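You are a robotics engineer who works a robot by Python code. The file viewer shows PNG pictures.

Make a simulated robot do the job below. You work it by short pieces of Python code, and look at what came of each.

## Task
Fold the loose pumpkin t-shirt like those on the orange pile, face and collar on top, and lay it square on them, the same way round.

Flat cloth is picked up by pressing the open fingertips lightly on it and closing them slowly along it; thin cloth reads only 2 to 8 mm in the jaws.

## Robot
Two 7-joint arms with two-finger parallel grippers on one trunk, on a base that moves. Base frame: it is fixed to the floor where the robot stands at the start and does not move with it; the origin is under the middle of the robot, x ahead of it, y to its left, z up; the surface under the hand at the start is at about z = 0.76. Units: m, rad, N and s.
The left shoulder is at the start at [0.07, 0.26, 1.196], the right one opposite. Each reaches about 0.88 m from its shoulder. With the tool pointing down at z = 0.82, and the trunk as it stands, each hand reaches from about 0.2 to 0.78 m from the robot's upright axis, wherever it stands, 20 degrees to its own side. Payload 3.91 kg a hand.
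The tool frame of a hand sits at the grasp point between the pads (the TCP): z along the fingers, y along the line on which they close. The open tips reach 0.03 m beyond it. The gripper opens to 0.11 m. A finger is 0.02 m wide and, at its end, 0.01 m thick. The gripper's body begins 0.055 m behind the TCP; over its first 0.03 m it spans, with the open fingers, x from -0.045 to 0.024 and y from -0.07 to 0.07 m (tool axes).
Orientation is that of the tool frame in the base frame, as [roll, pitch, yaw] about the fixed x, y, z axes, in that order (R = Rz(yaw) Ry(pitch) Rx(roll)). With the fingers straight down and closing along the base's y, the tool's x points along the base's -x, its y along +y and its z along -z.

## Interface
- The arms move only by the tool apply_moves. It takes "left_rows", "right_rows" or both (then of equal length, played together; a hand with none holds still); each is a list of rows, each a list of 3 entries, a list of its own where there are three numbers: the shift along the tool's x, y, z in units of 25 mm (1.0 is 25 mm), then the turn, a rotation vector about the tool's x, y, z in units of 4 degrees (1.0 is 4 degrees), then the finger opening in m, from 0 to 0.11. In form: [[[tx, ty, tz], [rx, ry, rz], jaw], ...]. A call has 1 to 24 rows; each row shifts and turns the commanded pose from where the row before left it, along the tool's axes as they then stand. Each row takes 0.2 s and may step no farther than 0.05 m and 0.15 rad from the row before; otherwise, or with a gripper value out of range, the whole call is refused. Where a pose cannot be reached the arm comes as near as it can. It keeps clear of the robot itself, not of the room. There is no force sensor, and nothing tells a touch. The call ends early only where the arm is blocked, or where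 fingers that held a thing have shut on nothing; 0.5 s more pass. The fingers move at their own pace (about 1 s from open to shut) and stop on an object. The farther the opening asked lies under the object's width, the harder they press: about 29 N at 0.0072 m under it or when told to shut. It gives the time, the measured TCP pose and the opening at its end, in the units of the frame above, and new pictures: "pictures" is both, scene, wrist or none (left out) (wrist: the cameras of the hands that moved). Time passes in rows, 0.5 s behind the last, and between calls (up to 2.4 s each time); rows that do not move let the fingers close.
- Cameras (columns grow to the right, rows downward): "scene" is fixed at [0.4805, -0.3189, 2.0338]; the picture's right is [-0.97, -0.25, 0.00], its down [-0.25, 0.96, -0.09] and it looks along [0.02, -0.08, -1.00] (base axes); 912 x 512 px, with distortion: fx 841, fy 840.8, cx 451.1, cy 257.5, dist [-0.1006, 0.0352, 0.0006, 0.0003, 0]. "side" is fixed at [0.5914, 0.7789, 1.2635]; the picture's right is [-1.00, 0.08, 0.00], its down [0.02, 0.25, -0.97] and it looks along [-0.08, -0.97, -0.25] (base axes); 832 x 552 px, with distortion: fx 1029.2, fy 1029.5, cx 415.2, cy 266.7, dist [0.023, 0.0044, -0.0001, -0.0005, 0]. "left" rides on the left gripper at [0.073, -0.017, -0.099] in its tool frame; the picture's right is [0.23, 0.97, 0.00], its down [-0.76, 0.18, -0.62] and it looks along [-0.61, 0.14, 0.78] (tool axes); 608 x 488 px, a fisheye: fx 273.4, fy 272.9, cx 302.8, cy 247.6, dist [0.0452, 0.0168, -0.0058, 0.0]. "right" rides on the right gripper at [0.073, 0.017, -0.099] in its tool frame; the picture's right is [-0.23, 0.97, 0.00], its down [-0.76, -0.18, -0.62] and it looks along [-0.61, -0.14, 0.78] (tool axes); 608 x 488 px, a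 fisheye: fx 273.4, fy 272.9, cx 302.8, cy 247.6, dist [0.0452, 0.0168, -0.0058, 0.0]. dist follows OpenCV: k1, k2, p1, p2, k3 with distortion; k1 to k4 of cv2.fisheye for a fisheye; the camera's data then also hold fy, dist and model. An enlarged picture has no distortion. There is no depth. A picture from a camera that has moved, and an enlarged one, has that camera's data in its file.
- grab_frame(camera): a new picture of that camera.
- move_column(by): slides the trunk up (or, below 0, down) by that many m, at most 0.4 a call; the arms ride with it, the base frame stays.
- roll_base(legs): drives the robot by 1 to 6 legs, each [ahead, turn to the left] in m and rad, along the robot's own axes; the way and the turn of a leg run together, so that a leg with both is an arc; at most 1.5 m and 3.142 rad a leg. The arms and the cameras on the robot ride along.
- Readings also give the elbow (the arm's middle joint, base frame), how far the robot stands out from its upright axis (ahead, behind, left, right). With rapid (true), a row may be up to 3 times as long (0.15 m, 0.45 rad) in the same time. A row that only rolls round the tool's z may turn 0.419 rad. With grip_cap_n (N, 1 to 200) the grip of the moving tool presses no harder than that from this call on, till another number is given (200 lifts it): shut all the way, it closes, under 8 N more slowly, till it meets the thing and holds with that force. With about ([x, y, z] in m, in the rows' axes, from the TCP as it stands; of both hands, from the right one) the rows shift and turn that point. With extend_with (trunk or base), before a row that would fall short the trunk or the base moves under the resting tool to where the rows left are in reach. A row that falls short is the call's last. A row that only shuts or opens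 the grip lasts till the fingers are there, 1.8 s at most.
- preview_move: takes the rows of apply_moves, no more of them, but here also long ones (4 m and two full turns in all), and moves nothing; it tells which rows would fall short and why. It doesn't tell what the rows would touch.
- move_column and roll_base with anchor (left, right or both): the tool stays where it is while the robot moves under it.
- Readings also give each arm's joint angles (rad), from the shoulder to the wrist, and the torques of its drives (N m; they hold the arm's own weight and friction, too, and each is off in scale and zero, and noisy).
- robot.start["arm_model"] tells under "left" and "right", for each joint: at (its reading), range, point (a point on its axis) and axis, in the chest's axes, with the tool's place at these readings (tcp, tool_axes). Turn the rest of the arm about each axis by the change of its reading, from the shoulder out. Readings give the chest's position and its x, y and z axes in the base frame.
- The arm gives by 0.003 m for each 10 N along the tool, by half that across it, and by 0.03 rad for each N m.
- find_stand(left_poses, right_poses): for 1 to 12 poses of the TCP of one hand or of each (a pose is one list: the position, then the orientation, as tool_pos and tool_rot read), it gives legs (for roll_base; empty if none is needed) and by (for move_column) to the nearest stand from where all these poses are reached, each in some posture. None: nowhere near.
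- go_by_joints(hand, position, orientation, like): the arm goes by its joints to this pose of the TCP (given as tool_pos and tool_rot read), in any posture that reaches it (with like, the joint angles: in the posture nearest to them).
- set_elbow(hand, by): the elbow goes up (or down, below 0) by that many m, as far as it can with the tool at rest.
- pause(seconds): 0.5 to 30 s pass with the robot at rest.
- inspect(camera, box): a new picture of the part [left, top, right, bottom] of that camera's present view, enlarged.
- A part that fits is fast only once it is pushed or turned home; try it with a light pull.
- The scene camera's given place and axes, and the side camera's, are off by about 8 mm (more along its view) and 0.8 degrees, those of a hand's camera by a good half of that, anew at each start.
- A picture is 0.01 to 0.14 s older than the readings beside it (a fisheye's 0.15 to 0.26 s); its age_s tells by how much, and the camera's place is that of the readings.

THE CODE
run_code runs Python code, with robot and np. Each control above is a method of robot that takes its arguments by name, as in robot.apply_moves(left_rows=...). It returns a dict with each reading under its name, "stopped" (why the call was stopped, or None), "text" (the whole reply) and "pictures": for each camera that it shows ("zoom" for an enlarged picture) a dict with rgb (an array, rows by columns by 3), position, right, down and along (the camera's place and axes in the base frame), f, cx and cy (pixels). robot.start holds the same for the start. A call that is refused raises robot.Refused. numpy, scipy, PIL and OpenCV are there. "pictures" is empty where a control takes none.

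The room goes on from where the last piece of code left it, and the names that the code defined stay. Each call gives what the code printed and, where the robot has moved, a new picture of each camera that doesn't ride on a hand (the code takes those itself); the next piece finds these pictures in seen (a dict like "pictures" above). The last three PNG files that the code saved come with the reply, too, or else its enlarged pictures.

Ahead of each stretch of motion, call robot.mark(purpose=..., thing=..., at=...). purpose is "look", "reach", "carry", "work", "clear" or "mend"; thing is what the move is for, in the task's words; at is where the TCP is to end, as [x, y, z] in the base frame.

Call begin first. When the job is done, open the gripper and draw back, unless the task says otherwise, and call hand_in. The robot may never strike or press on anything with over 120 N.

Request:
begin()

```text
The code runs in /workdir/runs/start0.
t: 0.0
left_tool_pos: [0.5276, -0.0086, 1.1025]
left_tool_rot: [-3.142, 0.0, 3.142]
left_grip_width: 0.11
left_joint angles: [2.41, -0.209, -2.442, 1.517, -0.499, 0.862, -2.869]
left_joint torques: [19.39, 7.97, 2.89, -5.95, 0.04, -0.06, -0.07]
left_elbow: [0.332, 0.162, 1.452]
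right_tool_pos: [0.419, -0.4747, 1.08]
right_tool_rot: [-3.142, 0.0, -3.142]
right_grip_width: 0.11
right_joint angles: [-0.363, 2.334, 0.192, 2.014, -0.993, 0.511, 2.389]
right_joint torques: [8.77, 10.6, 6.51, -3.03, 0.0, 0.09, 0.0]
right_elbow: [0.193, -0.53, 1.433]
trunk travel left (down, up): [-0.706, 0.234]
robot x, y, heading: [-0.0018, -0.0016, 0.0]
stands out: [0.58, 0.28, 0.33, 0.61]
chest position: [0.0002, -0.0003, 1.1956]
chest axes: [[1.0, 0.0, -0.0002], [0.0, 1.0, 0.0002], [0.0002, -0.0002, 1.0]]
at 0 s; pictures: scene, side
```

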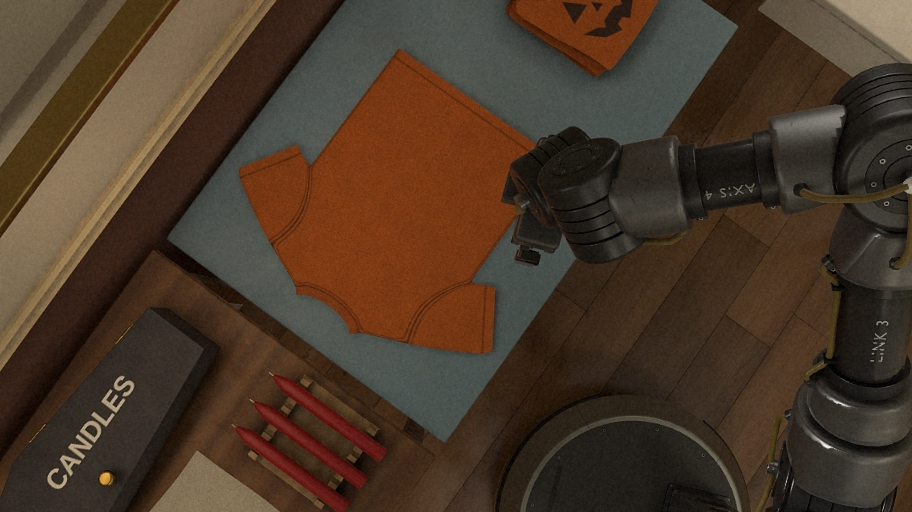

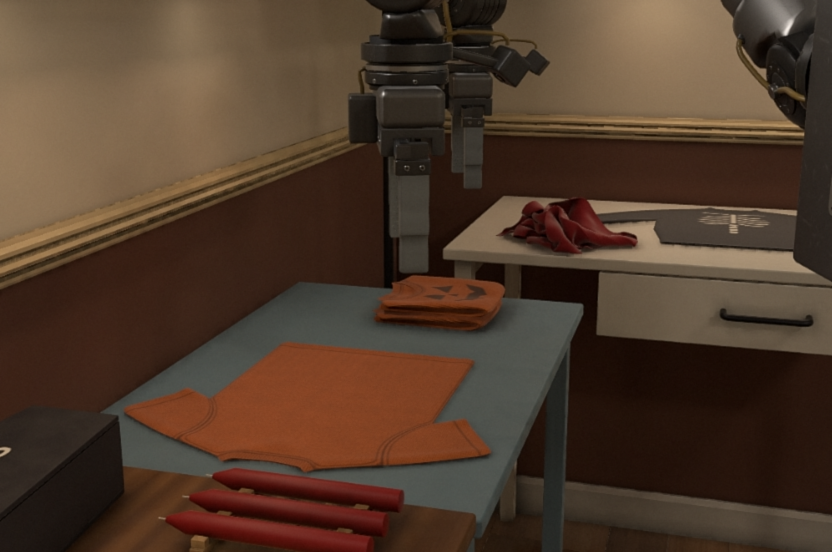

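```python
from PIL import Image
import cv2
print(robot.start.keys())
print(robot.start['arm_model'])
for k,v in robot.start['pictures'].items():
    print(k,{a:b for a,b in v.items() if a!='rgb'})
L=robot.grab_frame(camera='left'); R=robot.grab_frame(camera='right')
for n,r in (('left',L),('right',R)):
    p=r['pictures'][n]
    print({a:b for a,b in p.items() if a!='rgb'})
    Image.fromarray(p['rgb']).resize((1216,976),Image.LANCZOS).save(n+'.png')
z=robot.inspect(camera='side',box=[350,250,530,350])
Image.fromarray(z['pictures']['zoom']['rgb']).save('z.png')
print(z['text'])
```

```text
dict_keys(['stopped', 'text', 't', 'left_tool_pos', 'left_tool_rot', 'left_grip_width', 'left_joint angles', 'left_joint torques', 'left_elbow', 'right_tool_pos', 'right_tool_rot', 'right_grip_width', 'right_joint angles', 'right_joint torques', 'right_elbow', 'trunk travel left (down, up)', 'robot x, y, heading', 'stands out', 'chest position', 'chest axes', 'pictures', 'arm_model'])
{'left': {'at': [2.40978, -0.21031, -2.44119, 1.51704, -0.49951, 0.86202, -2.86897], 'range': [[-1.15192, 2.96706], [-0.40143, 2.56563], [-2.56563, 2.56563], [0.03491, 2.51327], [-1.46608, 1.46608], [-2.00713, 2.00713], [-3.00197, 3.00197]], 'point': [[0.0698, 0.1881, 0.0], [0.0698, 0.2604, 0.0], [0.144, 0.2367, 0.0826], [0.3319, 0.1619, 0.2564], [0.4705, 0.0078, 0.1475], [0.5272, -0.008, 0.0971], [0.5272, -0.008, 0.0421]], 'axis': [[0.0, -1.0, 0.0002], [-0.744, 0.0002, 0.6681], [-0.6534, 0.2086, -0.7277], [0.5862, 0.7477, -0.312], [-0.6267, 0.1744, -0.7594], [0.2687, 0.9632, -0.0005], [-0.0003, 0.0006, 1.0]], 'slides': [False, False, False, False, False, False, False], 'tcp': [0.5273, -0.0081, -0.0929], 'tool_axes': [[-1.0, -0.0005, -0.0003], [-0.0005, 1.0, -0.0006], [0.0003, -0.0006, -1.0]]}, 'right':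 {'at': [-0.3639, 2.33368, 0.19164, 2.01341, -0.99292, 0.51086, 2.38883], 'range': [[-1.15192, 2.96706], [-0.40143, 2.56563], [-2.56563, 2.56563], [0.03491, 2.51327], [-1.46608, 1.46608], [-2.00713, 2.00713], [-3.00197, 3.00197]], 'point': [[0.0698, -0.1875, 0.0001], [0.0698, -0.2599, 0.0001], [0.0977, -0.3419, 0.0735], [0.1928, -0.5292, 0.2378], [0.3908, -0.4483, 0.1424], [0.4185, -0.4742, 0.0748], [0.4185, -0.4742, 0.0198]], 'axis': [[0.0, -1.0, 0.0002], [-0.9346, 0.0001, 0.3558], [0.2459, -0.7227, 0.646], [0.0744, 0.6786, 0.7308], [0.6361, -0.5967, 0.4893], [0.6839, 0.7295, 0.0005], [0.0006, 0.0001, -1.0]], 'slides': [False, False, False, False, False, False, False], 'tcp': [0.4186, -0.4742, -0.1152], 'tool_axes': [[-1.0, 0.0004, -0.0006], [0.0004, 1.0, 0.0001], [0.0006, 0.0001, -1.0]]}}
scene {'position': array([ 0.4805, -0.3189,  2.0338]), 'right': array([-0.9672, -0.2541,  0.    ]), 'down': array([-0.2532,  0.9636, -0.0859]), 'along': array([ 0.0218, -0.0831, -0.9963]), 'f': 841.0, 'cx': 451.1, 'cy': 257.5, 'fy': 840.8, 'dist': array([-0.1006,  0.0352,  0.0006,  0.0003,  0.    ]), 'model': 'radial', 'age_s': 0.073}
right {'position': array([ 0.3455, -0.4578,  1.1789]), 'right': array([ 2.285e-01,  9.736e-01, -4.000e-04]), 'down': array([ 0.7614, -0.1784,  0.6232]), 'along': array([ 0.6066, -0.1427, -0.782 ]), 'f': 273.4, 'cx': 302.8, 'cy': 247.6, 'fy': 272.9, 'dist': array([ 0.0452,  0.0168, -0.0058,  0.    ]), 'model': 'fisheye', 'age_s': 0.189}
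left {'position': array([ 0.4551, -0.0253,  1.2009]), 'right': array([-0.227 ,  0.9739, -0.001 ]), 'down': array([0.762 , 0.1782, 0.6226]), 'along': array([ 0.6066,  0.1406, -0.7826]), 'f': 273.4, 'cx': 302.8, 'cy': 247.6, 'fy': 272.9, 'dist': array([ 0.0452,  0.0168, -0.0058,  0.    ]), 'model': 'fisheye', 'age_s': 0.225}
side {'position': array([0.5914, 0.7789, 1.2635]), 'right': array([-0.9966,  0.0824,  0.    ]), 'down': array([ 0.0205,  0.2481, -0.9685]), 'along': array([-0.0798, -0.9652, -0.249 ]), 'f': 1029.2, 'cx': 415.2, 'cy': 266.7, 'fy': 1029.5, 'dist': array([ 0.023 ,  0.0044, -0.0001, -0.0005,  0.    ]), 'model': 'radial', 'age_s': 0.053}
{'position': array([ 0.4551, -0.0253,  1.2009]), 'right': array([-0.227 ,  0.9739, -0.001 ]), 'down': array([0.762 , 0.1782, 0.6226]), 'along': array([ 0.6066,  0.1406, -0.7826]), 'f': 273.4, 'cx': 302.8, 'cy': 247.6, 'fy': 272.9, 'dist': array([ 0.0452,  0.0168, -0.0058,  0.    ]), 'model': 'fisheye', 'age_s': 0.225}
{'position': array([ 0.3455, -0.4578,  1.1789]), 'right': array([ 2.285e-01,  9.736e-01, -4.000e-04]), 'down': array([ 0.7614, -0.1784,  0.6232]), 'along': array([ 0.6066, -0.1427, -0.782 ]), 'f': 273.4, 'cx': 302.8, 'cy': 247.6, 'fy': 272.9, 'dist': array([ 0.0452,  0.0168, -0.0058,  0.    ]), 'model': 'fisheye', 'age_s': 0.189}
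4.62 times; it has an f, cx and cy of its own
at 0 s; pictures: left.png, right.png, z.png
```

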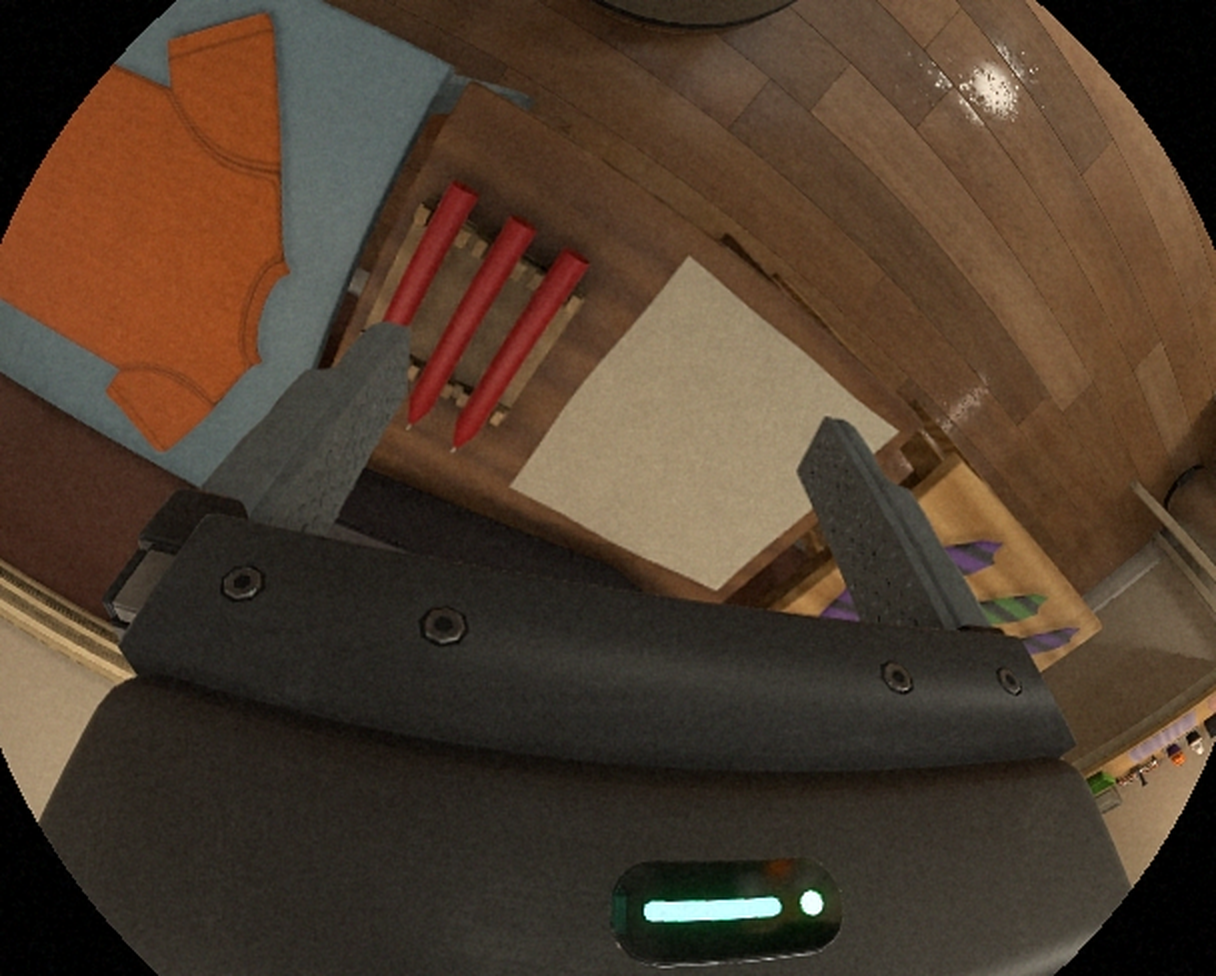

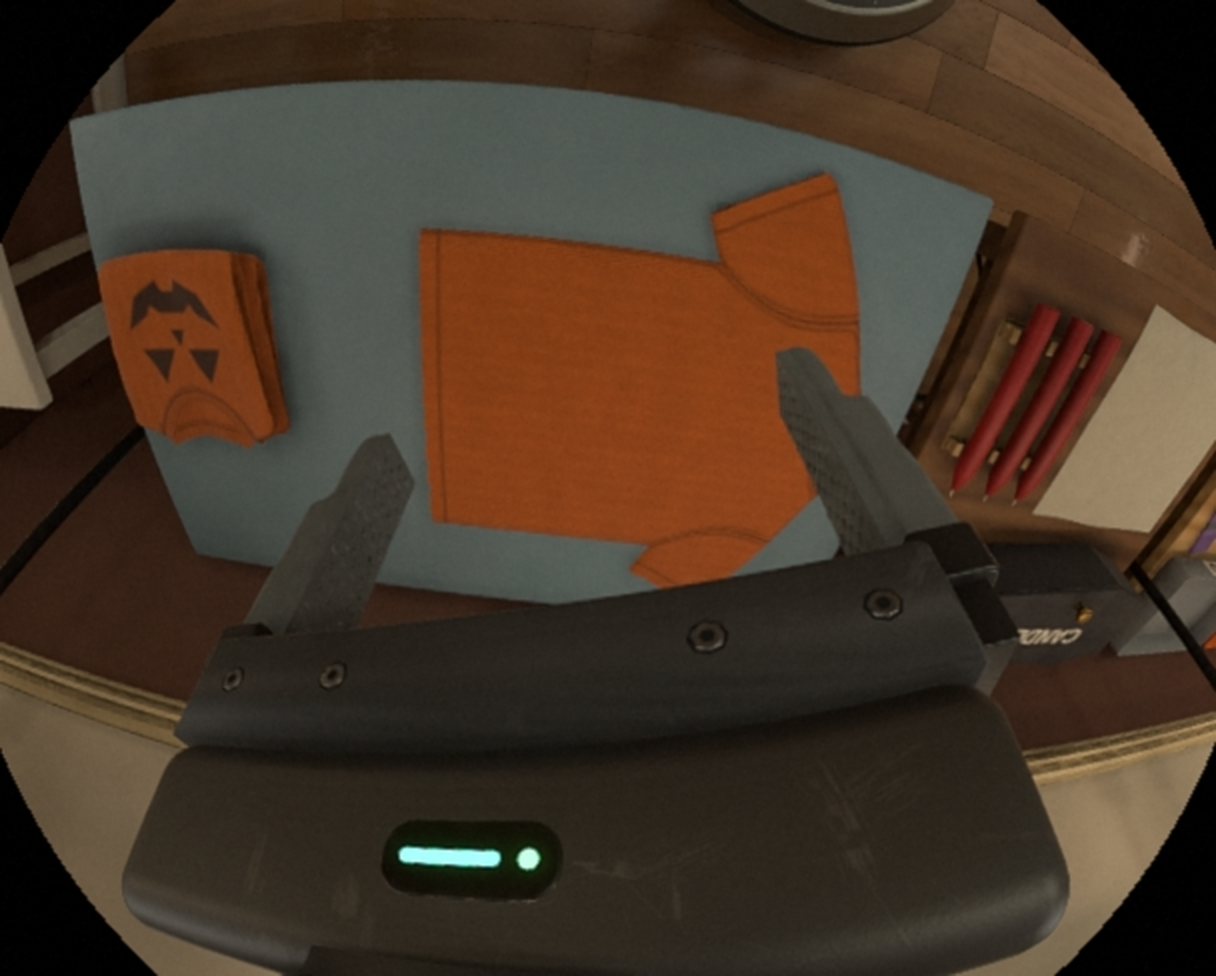

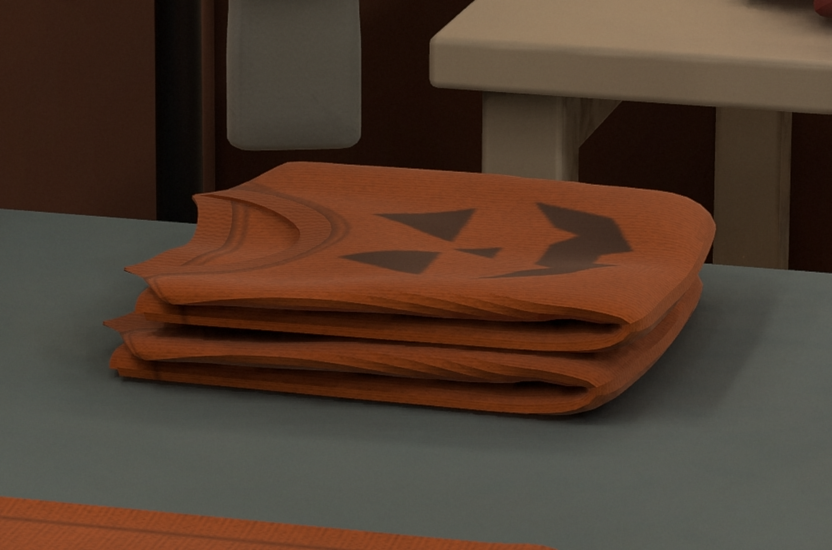

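```python
z1=robot.inspect(camera='right',box=[30,105,170,245])['pictures']['zoom']
Image.fromarray(z1['rgb']).save('z1.png')
z2=robot.inspect(camera='scene',box=[490,0,690,112])['pictures']['zoom']
Image.fromarray(z2['rgb']).save('z2.png')
z3=robot.inspect(camera='scene',box=[150,20,600,400])['pictures']['zoom']
Image.fromarray(z3['rgb']).save('z3.png')
for z_ in (z1,z2,z3): print({a:b for a,b in z_.items() if a!='rgb'}, z_['rgb'].shape)
```

```text
{'position': array([ 0.3455, -0.4578,  1.1789]), 'right': array([ 2.285e-01,  9.736e-01, -4.000e-04]), 'down': array([ 0.7614, -0.1784,  0.6232]), 'along': array([ 0.6066, -0.1427, -0.782 ]), 'f': 575.9, 'cx': 907.8, 'cy': 544.5, 'age_s': 0.189} (608, 608, 3)
{'position': array([ 0.4805, -0.3189,  2.0338]), 'right': array([-0.9672, -0.2541,  0.    ]), 'down': array([-0.2532,  0.9636, -0.0859]), 'along': array([ 0.0218, -0.0831, -0.9963]), 'f': 3721.5, 'cx': -168.2, 'cy': 1159.9, 'age_s': 0.073} (514, 912, 3)
{'position': array([ 0.4805, -0.3189,  2.0338]), 'right': array([-0.9672, -0.2541,  0.    ]), 'down': array([-0.2532,  0.9636, -0.0859]), 'along': array([ 0.0218, -0.0831, -0.9963]), 'f': 1115.5, 'cx': 559.9, 'cy': 321.8, 'age_s': 0.073} (514, 912, 3)
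at 0 s; pictures: z1.png, z2.png, z3.png
```

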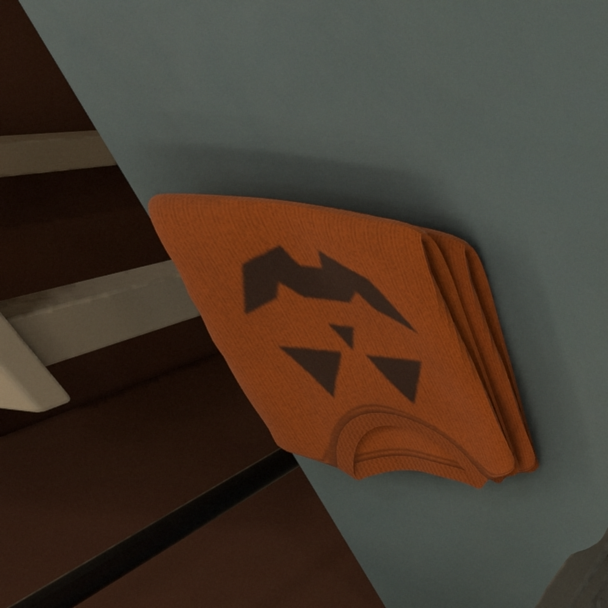

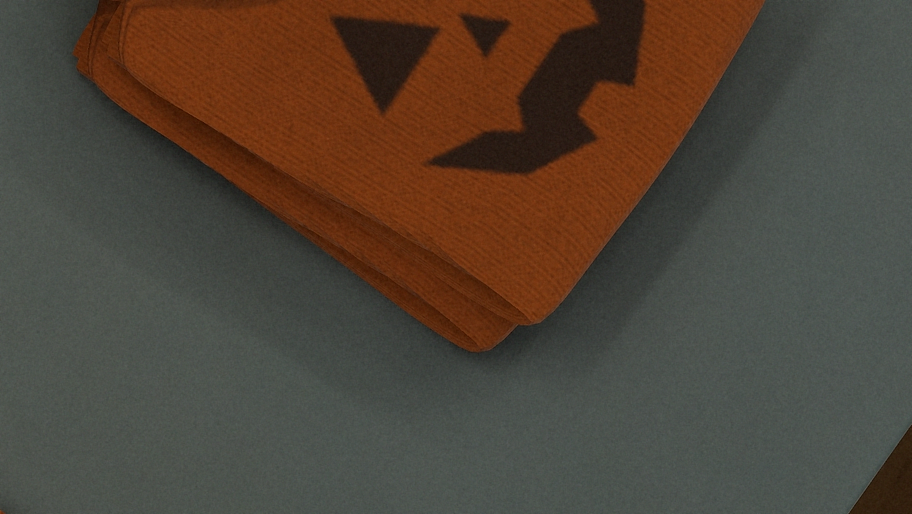

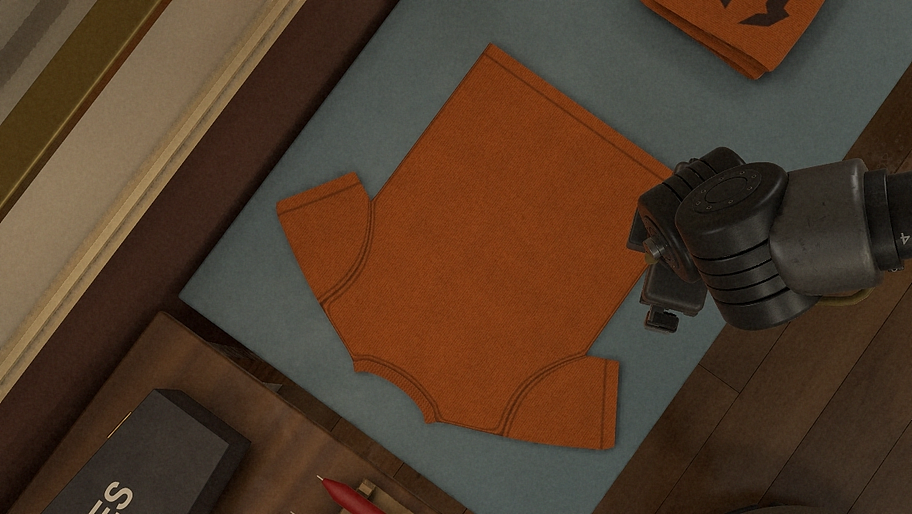

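```python
from scipy.spatial.transform import Rotation as Rot
def Rc(c): 
    return np.array([c['right'],c['down'],c['along']])
def proj(c,P):
    P=np.asarray(P,float); sh=P.shape[:-1]; P=P.reshape(-1,3)
    X=(P-c['position'])@Rc(c).T
    fy=c.get('fy',c['f']); m=c.get('model',None)
    if m=='fisheye':
        r=np.hypot(X[:,0],X[:,1]); th=np.arctan2(r,X[:,2]); k=c['dist']
        td=th*(1+k[0]*th**2+k[1]*th**4+k[2]*th**6+k[3]*th**8)
        x=X[:,0]/np.maximum(r,1e-9)*td; y=X[:,1]/np.maximum(r,1e-9)*td
    else:
        x=X[:,0]/X[:,2]; y=X[:,1]/X[:,2]
        if m=='radial':
            k1,k2,p1,p2,k3=c['dist']; r2=x*x+y*y; g=1+k1*r2+k2*r2**2+k3*r2**3
            x,y=x*g+2*p1*x*y+p2*(r2+2*x*x), y*g+p1*(r2+2*y*y)+2*p2*x*y
    return np.stack([c['f']*x+c['cx'],fy*y+c['cy']],-1).reshape(*sh,2)
def ray(c,uv):
    fy=c.get('fy',c['f']); m=c.get('model',None)
    K=np.array([[c['f'],0,c['cx']],[0,fy,c['cy']],[0,0,1.]])
    p=np.array([[uv]],float)
    if m=='fisheye':
        x=(uv[0]-c['cx'])/c['f']; y=(uv[1]-c['cy'])/fy; td=np.hypot(x,y); th=td; k=c['dist']
        for _ in range(30): th=td/(1+k[0]*th**2+k[1]*th**4+k[2]*th**6+k[3]*th**8)
        d=np.array([x/td*np.sin(th),y/td*np.sin(th),np.cos(th)])
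    elif m=='radial':
        x,y=cv2.undistortPoints(p,K,np.array(c['dist']))[0,0]; d=np.array([x,y,1])
    else: d=np.array([(uv[0]-c['cx'])/c['f'],(uv[1]-c['cy'])/fy,1])
    d=d@Rc(c); return d/np.linalg.norm(d)
def onz(c,uv,z):
    d=ray(c,uv); return c['position']+d*(z-c['position'][2])/d[2]
def tri(*obs):
    A=np.zeros((3,3)); b=np.zeros(3)
    for c,uv in obs:
        d=ray(c,uv); M=np.eye(3)-np.outer(d,d); A+=M; b+=M@c['position']
    P=np.linalg.solve(A,b)
    res=[np.linalg.norm(np.cross(P-c['position'],ray(c,uv))) for c,uv in obs]
    return P,np.round(res,4)
S0=robot.start['pictures']['scene']; D0=robot.start['pictures']['side']; R0=R['pictures']['right']; L0=L['pictures']['left']
h=lambda u,v:((u+.5)/2-.5,(v+.5)/2-.5)
pts={
'hem_far':[(S0,(400,48.5)),(D0,(282,343)),(R0,h(433,521))],
'hem_near':[(D0,(474,361)),(R0,h(421,229))],
'slv_near_top':[(S0,(492,353)),(D0,(492,454)),(R0,h(830,173)),(L0,h(269,13))],
'slv_near_bot':[(S0,(495,287)),(D0,(465,420)),(R0,h(711,214)),(L0,h(168,40))],
'pit_near':[(S0,(471,282)),(D0,(432,423)),(R0,h(720,263)),(L0,h(169,88))],
'slv_far_top':[(S0,(239,170)),(D0,(124,409)),(L0,h(164,452))],
'slv_far_bot':[(S0,(298,145)),(D0,(188,389)),(R0,h(631,570)),(L0,h(107,391))],
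'tab_nearL':[(S0,(446,442)),(R0,h(992,201)),(L0,h(450,66))],
'tab_nearR':[(S0,(738,27)),(D0,(583,304)),(R0,h(71,121))],
'tab_farL':[(S0,(167,239)),(L0,h(200,486))],
'tab_farR':[(D0,(299,282)),(R0,h(196,552))],
}
for k,o in pts.items():
    P,res=tri(*o); print(k,P.round(4),res,[onz(c,uv,.76)[:2].round(3).tolist() for c,uv in o])
```

```text
hem_far [ 0.6687 -0.7229  0.7576] [0.0008 0.0034 0.004 ] [[0.669, -0.722], [0.671, -0.724], [0.662, -0.719]]
hem_near [ 0.3882 -0.6121  0.7618] [0.0032 0.0032] [[0.39, -0.619], [0.385, -0.612]]
slv_near_top [ 0.4092 -0.3014  0.7599] [0.0028 0.0044 0.0018 0.0084] [[0.412, -0.301], [0.413, -0.304], [0.41, -0.303], [0.401, -0.299]]
slv_near_bot [ 0.4278 -0.398   0.762 ] [0.0049 0.0045 0.0001 0.0095] [[0.433, -0.399], [0.431, -0.405], [0.428, -0.398], [0.418, -0.398]]
pit_near [ 0.4674 -0.3968  0.7599] [0.0023 0.006  0.0001 0.0083] [[0.47, -0.397], [0.473, -0.399], [0.467, -0.397], [0.459, -0.396]]
slv_far_top [ 0.8585 -0.4738  0.7585] [0.002  0.0029 0.0043] [[0.86, -0.473], [0.86, -0.477], [0.851, -0.469]]
slv_far_bot [ 0.7817 -0.5339  0.7606] [0.0001 0.0059 0.0031 0.0048] [[0.782, -0.534], [0.788, -0.541], [0.779, -0.531], [0.778, -0.536]]
tab_nearL [ 0.4416 -0.1514  0.75  ] [0.0039 0.0037 0.0073] [[0.445, -0.155], [0.443, -0.158], [0.435, -0.146]]
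tab_nearR [ 0.1607 -0.8956  0.7582] [0.0015 0.0019 0.003 ] [[0.161, -0.896], [0.163, -0.892], [0.16, -0.891]]
tab_farL [ 0.883  -0.3636  0.8146] [0.0413 0.0413] [[0.939, -0.342], [0.894, -0.426]]
tab_farR [ 0.6517 -1.0935  0.7517] [0.005 0.005] [[0.654, -1.077], [0.64, -1.075]]
at 0 s; pictures: none, as the robot has not moved
```

```python
from PIL import ImageDraw
a=np.array([0.445,-0.155])-np.array([0.161,-0.896]); print(np.degrees(np.arctan2(a[1],a[0])))
TH=np.radians(-21.0)
U=np.array([np.cos(TH),np.sin(TH),0]); V=np.array([-np.sin(TH),np.cos(TH),0]); Z=np.array([0,0,1.])
def W(u,v,z): return u*U+v*V+z*Z
def T(P): P=np.asarray(P); return np.array([P@U,P@V,P[2]])
def top(c,z=.76,ur=(.40,1.05),vr=(-.85,.08),s=1300,grid=.05,name=None,gain=1.5):
    # picture: up = +u, left = +v
    us=np.arange(ur[1],ur[0],-1/s); vs=np.arange(vr[1],vr[0],-1/s)
    vv,uu=np.meshgrid(vs,us)
    P=uu[...,None]*U+vv[...,None]*V+z*Z
    uv=proj(c,P).astype(np.float32)
    im=cv2.remap(c['rgb'],uv[...,0],uv[...,1],cv2.INTER_CUBIC)
    im=np.clip(im.astype(float)*gain,0,255).astype(np.uint8)
    I=Image.fromarray(im); d=ImageDraw.Draw(I,'RGBA')
    if grid:
        for u in np.arange(np.ceil(ur[0]/grid)*grid,ur[1],grid):
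            y=(ur[1]-u)*s; d.line([(0,y),(I.width,y)],fill=(255,255,255,50)); d.text((2,y),'%.2f'%u,fill=(255,255,0,255))
        for v in np.arange(np.ceil(vr[0]/grid)*grid,vr[1],grid):
            x=(vr[1]-v)*s; d.line([(x,0),(x,I.height)],fill=(255,255,255,50)); d.text((x+2,2),'%.2f'%v,fill=(255,255,0,255))
    if name: I.save(name)
    return I
top(S0,name='t1.png'); top(R0,name='t2.png'); top(R0,z=.81,ur=(.5,.85),vr=(-.88,-.5),s=2200,name='t3.png')
for k,o in pts.items(): print(k,[T(onz(c,uv,.76))[:2].round(3).tolist() for c,uv in o])
```

```text
69.02987744741039
hem_far [[0.884, -0.435], [0.886, -0.436], [0.876, -0.434]]
hem_near [[0.586, -0.438], [0.579, -0.433]]
slv_near_top [[0.493, -0.133], [0.495, -0.135], [0.492, -0.136], [0.482, -0.136]]
slv_near_bot [[0.547, -0.217], [0.548, -0.223], [0.542, -0.218], [0.533, -0.222]]
pit_near [[0.581, -0.202], [0.585, -0.203], [0.579, -0.203], [0.57, -0.205]]
slv_far_top [[0.973, -0.134], [0.974, -0.137], [0.963, -0.133]]
slv_far_bot [[0.921, -0.218], [0.93, -0.223], [0.918, -0.217], [0.918, -0.222]]
tab_nearL [[0.471, 0.015], [0.47, 0.011], [0.459, 0.019]]
tab_nearR [[0.472, -0.779], [0.472, -0.774], [0.468, -0.774]]
tab_farL [[0.999, 0.018], [0.987, -0.077]]
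tab_farR [[0.997, -0.771], [0.983, -0.774]]
at 0 s; pictures: t1.png, t2.png, t3.png
```

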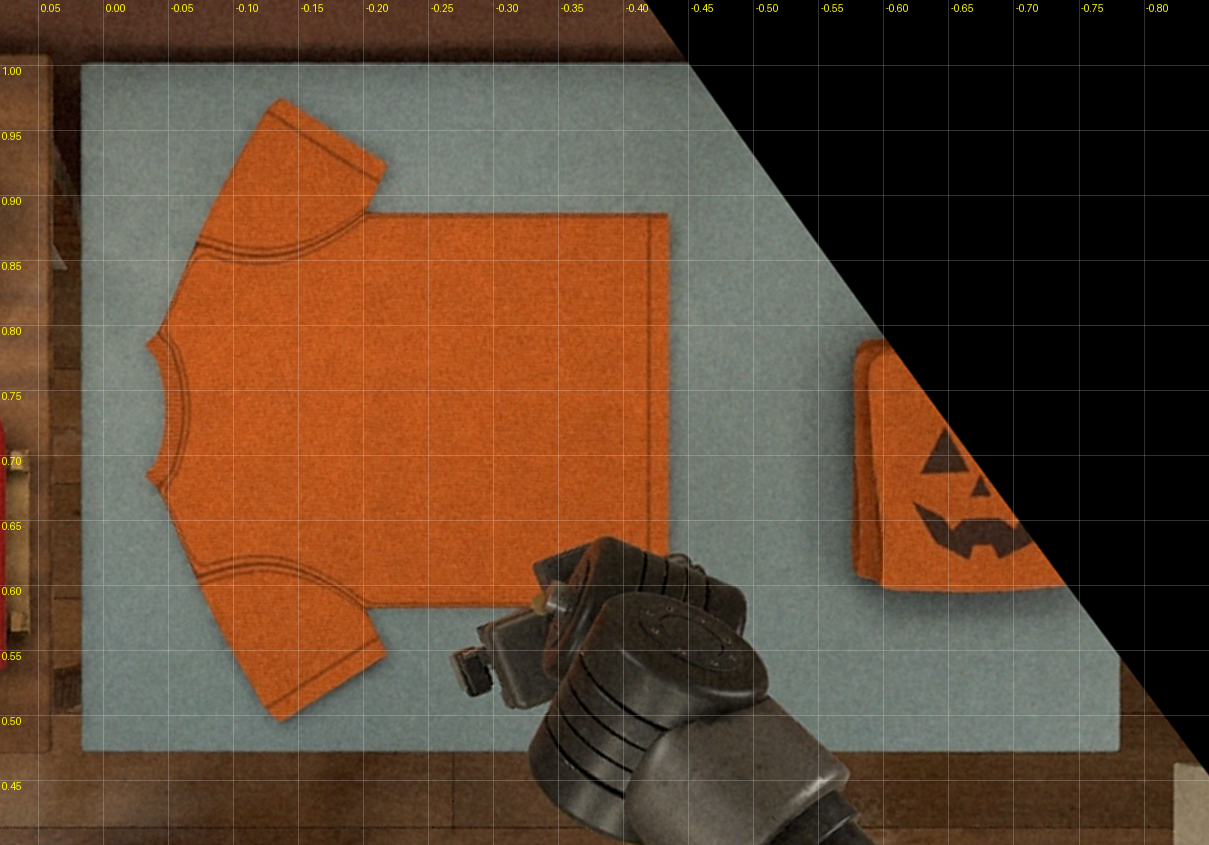

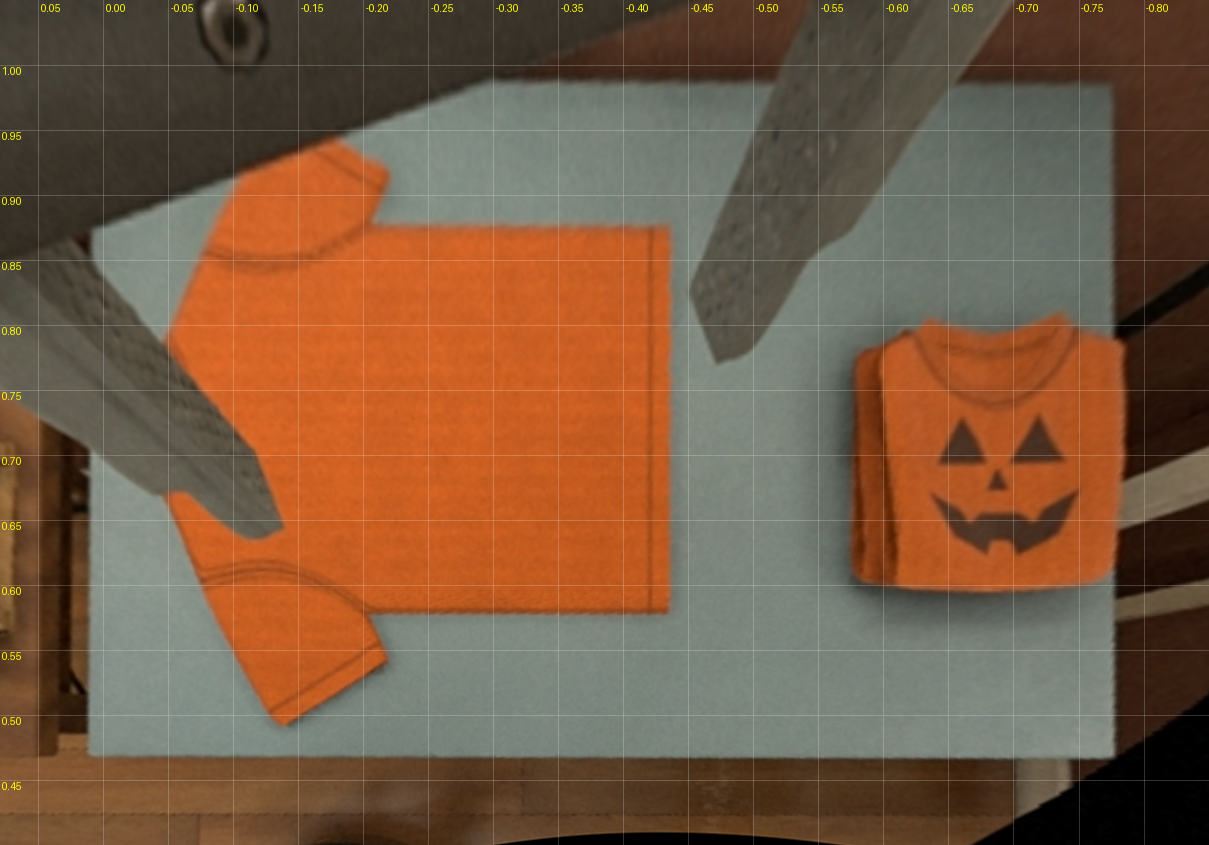

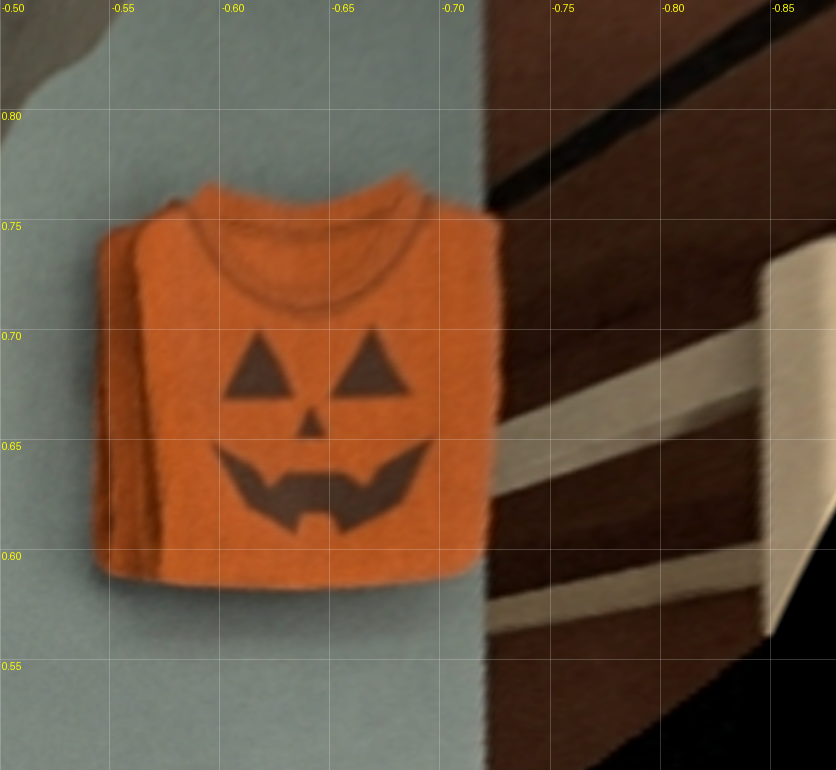

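```python
import time
def zoom(cam,box,name,gain=1.6):
    z_=robot.inspect(camera=cam,box=box)['pictures']['zoom']
    Image.fromarray(np.clip(z_['rgb']*gain,0,255).astype(np.uint8)).save(name); return z_
za=zoom('side',[370,395,510,485],'za.png')
zb=zoom('side',[200,410,340,500],'zb.png')
zc=zoom('side',[368,258,512,350],'zc.png')
zz=z['pictures']['zoom']
for k,o in {'eyeL_top':[(zz,(340,257)),(z1,(368,356))],
 'eye_near_outer':[(zz,(419,273)),(z1,(415,402)),(z2,(384,114))],
 'eye_near_top':[(zz,(340,257)),(z1,(415,402)),(z2,(331,16))],
 'mouth_near':[(zz,(484,278)),(z1,(417,332)),(z2,(424,164))],
 'nose_top':[(zz,(452,250)),(z1,(352,348)),(z2,(461,14))],
 'collar_tip_near':[(zz,(124,270)),(z1,(481,487))],
 'collar_tip_far':[(zz,(192,196)),(z1,(354,478))],
 'shoulder_near':[(zz,(165,302)),(z1,(514,470)),(z2,(125,66))],
 'shoulder_far':[(zz,(287,162)),(z1,(278,446))],
 'fold_far':[(zz,(712,212)),(z1,(150,203))],
 'fold_near':[(zz,(636,328)),(z1,(423,230)),(z2,(535,320))],
 'low_fold_near':[(zz,(590,408)),(z1,(468,243)),(z2,(480,350))],
 'low_hem_near':[(zz,(118,372)),(z1,(538,467)),(z2,(78,66))],
 }.items():
    P,res=tri(*o); print(k,T(P).round(4),res)
```

```text
eyeL_top [ 0.7066 -0.6619  0.7797] [0.0194 0.0194]
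eye_near_outer [ 0.6876 -0.6122  0.8035] [0.0087 0.0143 0.0068]
eye_near_top [ 0.7154 -0.633   0.7915] [0.0028 0.004  0.0013]
mouth_near [ 0.6582 -0.6072  0.7966] [0.0011 0.0024 0.0021]
nose_top [ 0.6803 -0.6607  0.7897] [0.0033 0.0038 0.0006]
collar_tip_near [ 0.7887 -0.6118  0.7866] [0.0035 0.0035]
collar_tip_far [ 0.7934 -0.7089  0.7879] [0.0041 0.0041]
shoulder_near [ 0.7648 -0.5793  0.7875] [0.0012 0.0011 0.0002]
shoulder_far [ 0.7669 -0.7472  0.7933] [0.0045 0.0045]
fold_far [ 0.6014 -0.735   0.7917] [0.0016 0.0016]
fold_near [ 0.5973 -0.5862  0.7895] [0.0022 0.0037 0.0017]
low_fold_near [ 0.6089 -0.5769  0.7631] [0.0039 0.0038 0.0002]
low_hem_near [ 0.7818 -0.5797  0.7589] [0.0025 0.0033 0.0009]
at 0 s; pictures: za.png, zb.png, zc.png
```

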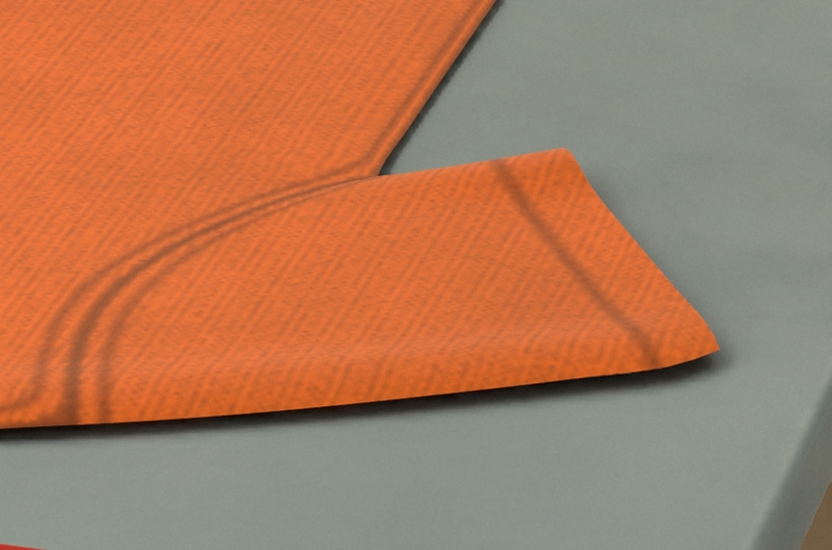

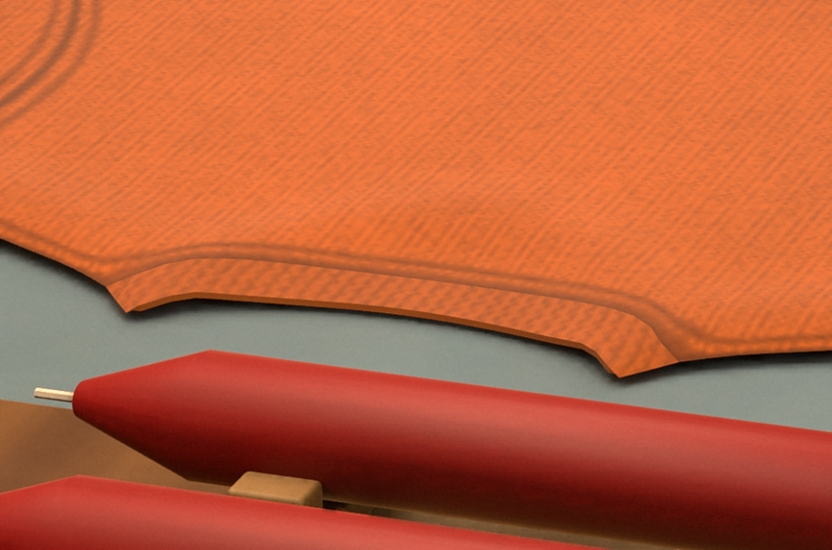

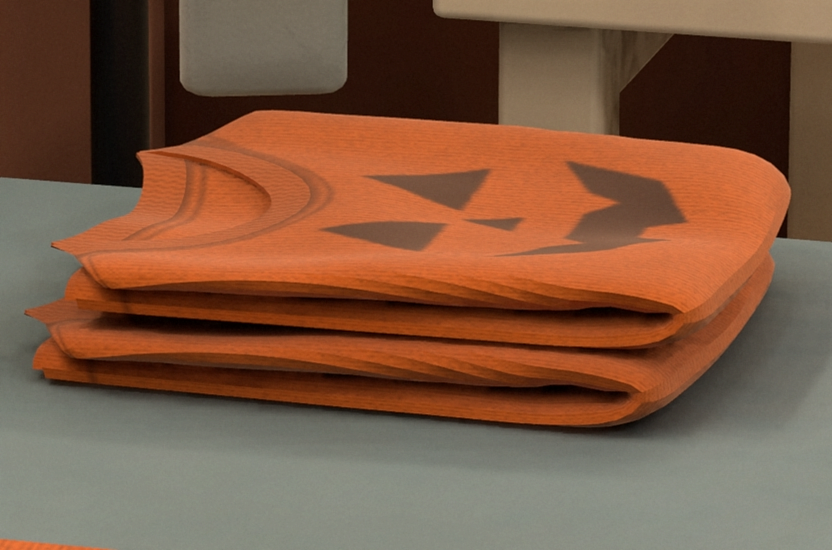

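```python
# lines parallel to v: intersect rays in the (u,z) plane
def uz(c,uv):
    p=T(c['position']); d=T(ray(c,uv)); return p[[0,2]],d[[0,2]]
def line2(*obs):
    A=np.zeros((2,2)); b=np.zeros(2)
    for c,uv in obs:
        p,d=uz(c,uv); d=d/np.linalg.norm(d); M=np.eye(2)-np.outer(d,d); A+=M; b+=M@p
    return np.linalg.solve(A,b).round(3)
print('rail low',line2((S0,(130,200)),(D0,(100,254))))
print('rail top',line2((S0,(95,190)),(D0,(100,211))))
print('table far',line2((S0,(250,123)),(D0,(200,350))))
zs=zoom('scene',[0,0,360,300],'za.png'); zd=zoom('side',[0,100,420,420],'zb.png'); ze=zoom('side',[440,280,832,552],'zc.png',2.2)
import os; print(os.cpu_count())
```

```text
rail low [1.004 0.957]
rail top [1.031 1.001]
table far [1.008 0.748]
2
at 0 s; pictures: za.png, zb.png, zc.png
```

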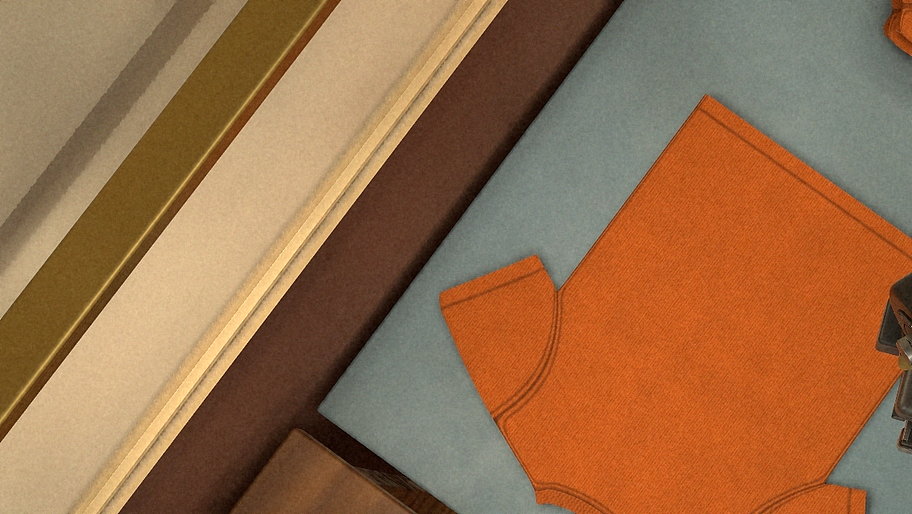

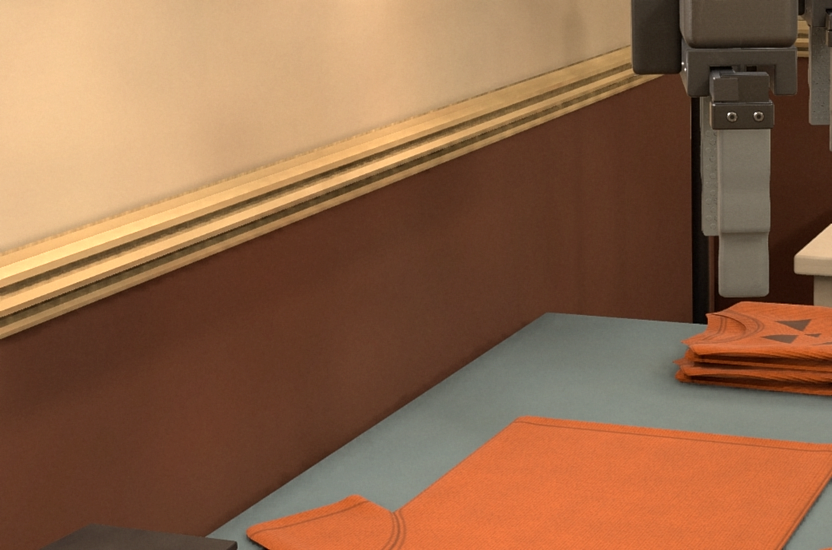

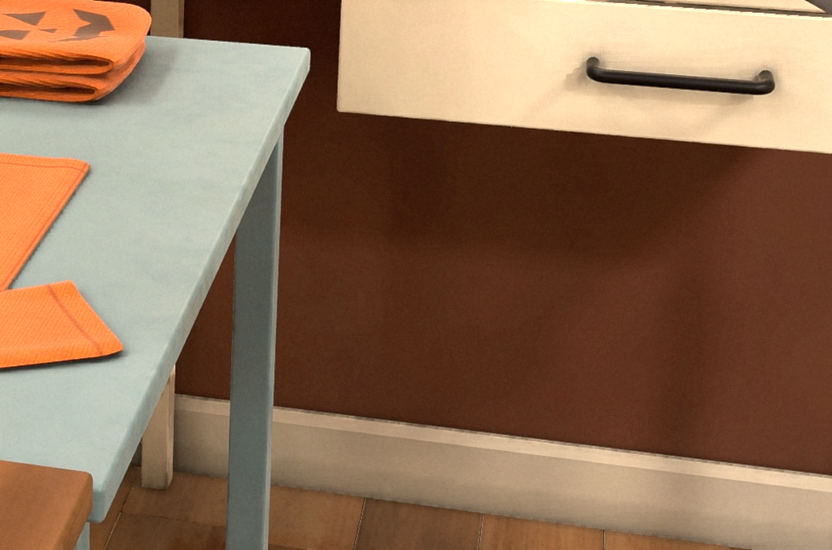

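```python
from scipy.optimize import least_squares
AM=robot.start['arm_model']
def rodr(a,t):
    K=np.array([[0,-a[2],a[1]],[a[2],0,-a[0]],[-a[1],a[0],0]]); return np.eye(3)+np.sin(t)*K+(1-np.cos(t))*K@K
MOD={}
for s_ in AM:
    m=AM[s_]; ax=np.array(m['axis']); ax/=np.linalg.norm(ax,axis=1)[:,None]
    MOD[s_]=dict(at=np.array(m['at']),rng=np.array(m['range']),pt=np.array(m['point']),ax=ax,tcp=np.array(m['tcp']),R=Rot.from_matrix(np.array(m['tool_axes']).T).as_matrix())
def fk(s,q):
    m=MOD[s]; Rm=np.eye(3); t=np.zeros(3); P=[];A=[]
    for i in range(7):
        P.append(Rm@m['pt'][i]+t); A.append(Rm@m['ax'][i])
        Ri=rodr(m['ax'][i],q[i]-m['at'][i]); t=t+Rm@(m['pt'][i]-Ri@m['pt'][i]); Rm=Rm@Ri
    return Rm@m['tcp']+t,Rm@m['R'],np.array(P),np.array(A)
def ik(s,p,Rt,q0,it=60,center=0.0):
    m=MOD[s]; q=np.array(q0,float); lo,hi=m['rng'][:,0]+.03,m['rng'][:,1]-.03
    for k in range(it):
        pp,RR,P,A=fk(s,q)
        e=np.r_[p-pp,0.3*Rot.from_matrix(Rt@RR.T).as_rotvec()]
        if np.linalg.norm(e)<2e-4 and (center==0 or k>25): break
        J=np.vstack([np.cross(A,pp-P).T,0.3*A.T])
        free=np.ones(7)
        for _ in range(3):
            Jf=J*free; Ji=Jf.T@np.linalg.inv(Jf@Jf.T+1e-4*np.eye(6)); dq=Ji@e
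            if center and k<it-8:
                x=(q-(lo+hi)/2)/((hi-lo)/2); dq+=free*((np.eye(7)-Ji@Jf)@(-center*x**5))
            b=((q<=lo)&(dq<0))|((q>=hi)&(dq>0))
            if not b.any(): break
            free[b]=0
        n=np.abs(dq).max()
        if n>.3: dq*=.3/n
        q=np.clip(q+dq,lo,hi)
    pp,RR,P,A=fk(s,q); e=np.r_[p-pp,0.3*Rot.from_matrix(Rt@RR.T).as_rotvec()]
    return q,np.linalg.norm(e),P
def Rz(a): return rodr(Z,np.radians(a))
def Ry(a): return rodr(np.array([0,1.,0]),np.radians(a))
def Rx(a): return rodr(np.array([1.,0,0]),np.radians(a))
RD=np.diag([-1.,1,-1])
# table-frame orientation: yaw from default, tu: fingers lean to +u, tv: fingers lean to +v
def ori(yaw=0,tu=0,tv=0): return Rx(tv)@Ry(-tu)@Rz(yaw)@RD
print(ori(0,30)[:,2],ori(0,0,30)[:,2],ori(90))
def chain(s,stand,poses,q0,verbose=True):
    su,sv,hd,cz=stand; q=np.array(q0); out=[]
    prev=None
    for nm,tip,Rt in poses:
        p=np.array(tip)-0.03*Rt[:,2]
        pc=Rz(-hd)@(p-np.array([su,sv,cz])); Rc_=Rz(-hd)@Rt
        p0,R0_,_,_=fk(s,q); rv=Rot.from_matrix(Rc_@R0_.T).as_rotvec(); worst=0
        n=int(max(np.linalg.norm(pc-p0)/.05,np.linalg.norm(rv)/.2))+1
        for f in np.linspace(0,1,n+1)[1:]:
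            q,e,P=ik(s,p0+(pc-p0)*f,Rot.from_rotvec(rv*f).as_matrix()@R0_,q,it=36,center=.15); worst=max(worst,e)
        mg=np.minimum(q-MOD[s]['rng'][:,0],MOD[s]['rng'][:,1]-q)
        el=Rz(hd)@P[3]+np.array([su,sv,cz])
        out.append((nm,worst,mg.min()))
        if verbose: print(s,nm,'err %.3f/%.3f'%(e,worst),q.round(2),'margin %.2f j%d'%(mg.min(),mg.argmin()+1),'elbow',el.round(2))
    return q,out
zt=.758
PL=[('near0',(.52,-.14,zt),ori(90)),('near1',(.65,-.14,zt+.11),ori(90,-20)),('near2',(.78,-.14,zt+.02),ori(90,-40)),('up',(.85,-.14,zt+.08),ori(50,0)),
    ('far0',(.955,-.135,zt),ori(0,18)),('far1',(.82,-.14,zt+.11),ori(0,30)),('far2',(.68,-.14,zt+.02),ori(0,45))]
PR=[('near0',(.60,-.42,zt),ori(90)),('near1',(.65,-.42,zt+.05),ori(90,-20)),('near2',(.70,-.42,zt+.02),ori(90,-40)),('up',(.8,-.42,zt+.08),ori(90,0)),
    ('far0',(.87,-.42,zt),ori(90,0)),('far1',(.82,-.42,zt+.05),ori(90,20)),('far2',(.77,-.42,zt+.02),ori(90,45))]
for st in [(.27,-.30,0,1.196),(.27,-.3,0,1.08)]:
    print(st); chain('left',st,PL,MOD['left']['at']); chain('right',st,PR,MOD['right']['at'])
```

```text
[ 0.5        0.        -0.8660254] [ 0.         0.5       -0.8660254] [[-1.11022302e-16 -1.00000000e+00  0.00000000e+00]
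 [-1.00000000e+00  1.11022302e-16  0.00000000e+00]
 [ 0.00000000e+00  0.00000000e+00 -1.00000000e+00]]
(0.27, -0.3, 0, 1.196)
left near0 err 0.000/0.000 [ 1.44  0.12 -2.25  2.47 -1.21 -0.61 -0.86] margin 0.04 j4 elbow [ 0.71 -0.02  1.13]
left near1 err 0.000/0.000 [ 1.75  0.38 -2.02  2.   -1.15  0.34 -1.55] margin 0.32 j5 elbow [0.7  0.07 1.25]
left near2 err 0.038/0.038 [ 1.44 -0.15 -2.54  0.61 -1.44  1.19 -2.6 ] margin 0.03 j3 elbow [ 0.7  -0.11  1.12]
left up err 0.000/0.000 [ 1.73  0.24 -2.14  1.44 -1.06  0.22 -2.63] margin 0.38 j7 elbow [0.71 0.02 1.24]
left far0 err 0.098/0.098 [ 1.73 -0.01 -2.54  1.45 -0.7  -0.15 -2.97] margin 0.03 j3 elbow [ 0.72 -0.06  1.23]
left far1 err 0.000/0.000 [ 1.96  0.16 -2.46  2.06 -0.77 -0.51 -2.97] margin 0.03 j7 elbow [0.7  0.   1.32]
left far2 err 0.048/0.048 [ 1.52 -0.08 -2.54  2.25 -1.44 -1.12 -2.1 ] margin 0.03 j3 elbow [ 0.71 -0.09  1.15]
right near0 err 0.174/0.174 [-1.12  2.54  0.68  2.48 -0.7  -0.3   1.6 ] margin 0.03 j2 elbow [ 0.64 -0.76  1.31]
right near1 err 0.150/0.150 [-1.12  2.54  0.75  2.25 -0.7   0.24  1.54] margin 0.03 j2 elbow [ 0.64 -0.76  1.32]
right near2 err 0.214/0.214 [-1.12  2.54  0.73  2.11 -0.71  0.49  1.51] margin 0.03 j2 elbow [ 0.64 -0.76  1.32]
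right up err 0.146/0.146 [-1.12  2.54  0.83  2.06 -0.74  0.07  1.38] margin 0.03 j2 elbow [ 0.64 -0.76  1.32]
right far0 err 0.219/0.219 [-1.12  2.54  0.78  2.04 -0.72 -0.06  1.3 ] margin 0.03 j2 elbow [ 0.64 -0.76  1.32]
right far1 err 0.154/0.154 [-1.12  2.54  0.7   2.15 -0.57 -0.29  1.3 ] margin 0.03 j2 elbow [ 0.64 -0.76  1.31]
right far2 err 0.184/0.184 [-1.12  2.54  0.57  2.38 -0.43 -0.82  1.22] margin 0.03 j2 elbow [ 0.64 -0.76  1.31]
(0.27, -0.3, 0, 1.08)
left near0 err 0.052/0.052 [ 2.08 -0.14 -2.54  2.48 -0.47 -0.22 -0.98] margin 0.03 j3 elbow [ 0.68 -0.11  1.24]
left near1 err 0.000/0.000 [ 2.03  0.4  -1.98  2.08 -1.14  0.61 -1.48] margin 0.32 j5 elbow [0.67 0.08 1.23]
left near2 err 0.046/0.046 [ 1.69 -0.11 -2.54  0.85 -1.44  1.26 -2.61] margin 0.03 j3 elbow [ 0.71 -0.1   1.1 ]
left up err 0.000/0.000 [ 1.98  0.24 -2.16  1.52 -1.1   0.42 -2.58] margin 0.37 j5 elbow [0.69 0.03 1.21]
left far0 err 0.082/0.082 [ 1.97  0.02 -2.54  1.58 -0.68 -0.   -2.97] margin 0.03 j3 elbow [ 0.7  -0.05  1.2 ]
left far1 err 0.000/0.000 [ 2.12  0.32 -2.17  2.14 -1.04 -0.29 -2.97] margin 0.03 j7 elbow [0.66 0.05 1.26]
left far2 err 0.045/0.045 [ 1.86 -0.37 -2.54  2.48 -1.44 -0.83 -1.71] margin 0.03 j3 elbow [ 0.68 -0.19  1.16]
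right near0 err 0.108/0.108 [-1.12  2.54  0.95  2.48 -0.86 -0.03  1.74] margin 0.03 j2 elbow [ 0.64 -0.75  1.21]
right near1 err 0.098/0.098 [-1.12  2.54  1.07  2.24 -0.96  0.43  1.67] margin 0.03 j2 elbow [ 0.64 -0.75  1.21]
right near2 err 0.156/0.156 [-1.12  2.54  0.9   2.03 -0.87  0.71  1.52] margin 0.03 j2 elbow [ 0.64 -0.76  1.2 ]
right up err 0.106/0.106 [-1.12  2.54  1.14  2.03 -1.04  0.21  1.43] margin 0.03 j2 elbow [ 0.64 -0.75  1.21]
right far0 err 0.156/0.156 [-1.12  2.54  0.9   1.92 -0.8   0.15  1.29] margin 0.03 j2 elbow [ 0.64 -0.76  1.2 ]
right far1 err 0.103/0.103 [-1.12  2.54  1.02  2.14 -0.91 -0.18  1.43] margin 0.03 j2 elbow [ 0.64 -0.75  1.21]
right far2 err 0.122/0.122 [-1.12  2.54  0.65  2.37 -0.42 -0.86  1.2 ] margin 0.03 j2 elbow [ 0.64 -0.76  1.2 ]
at 0 s; pictures: none, as the robot has not moved
```

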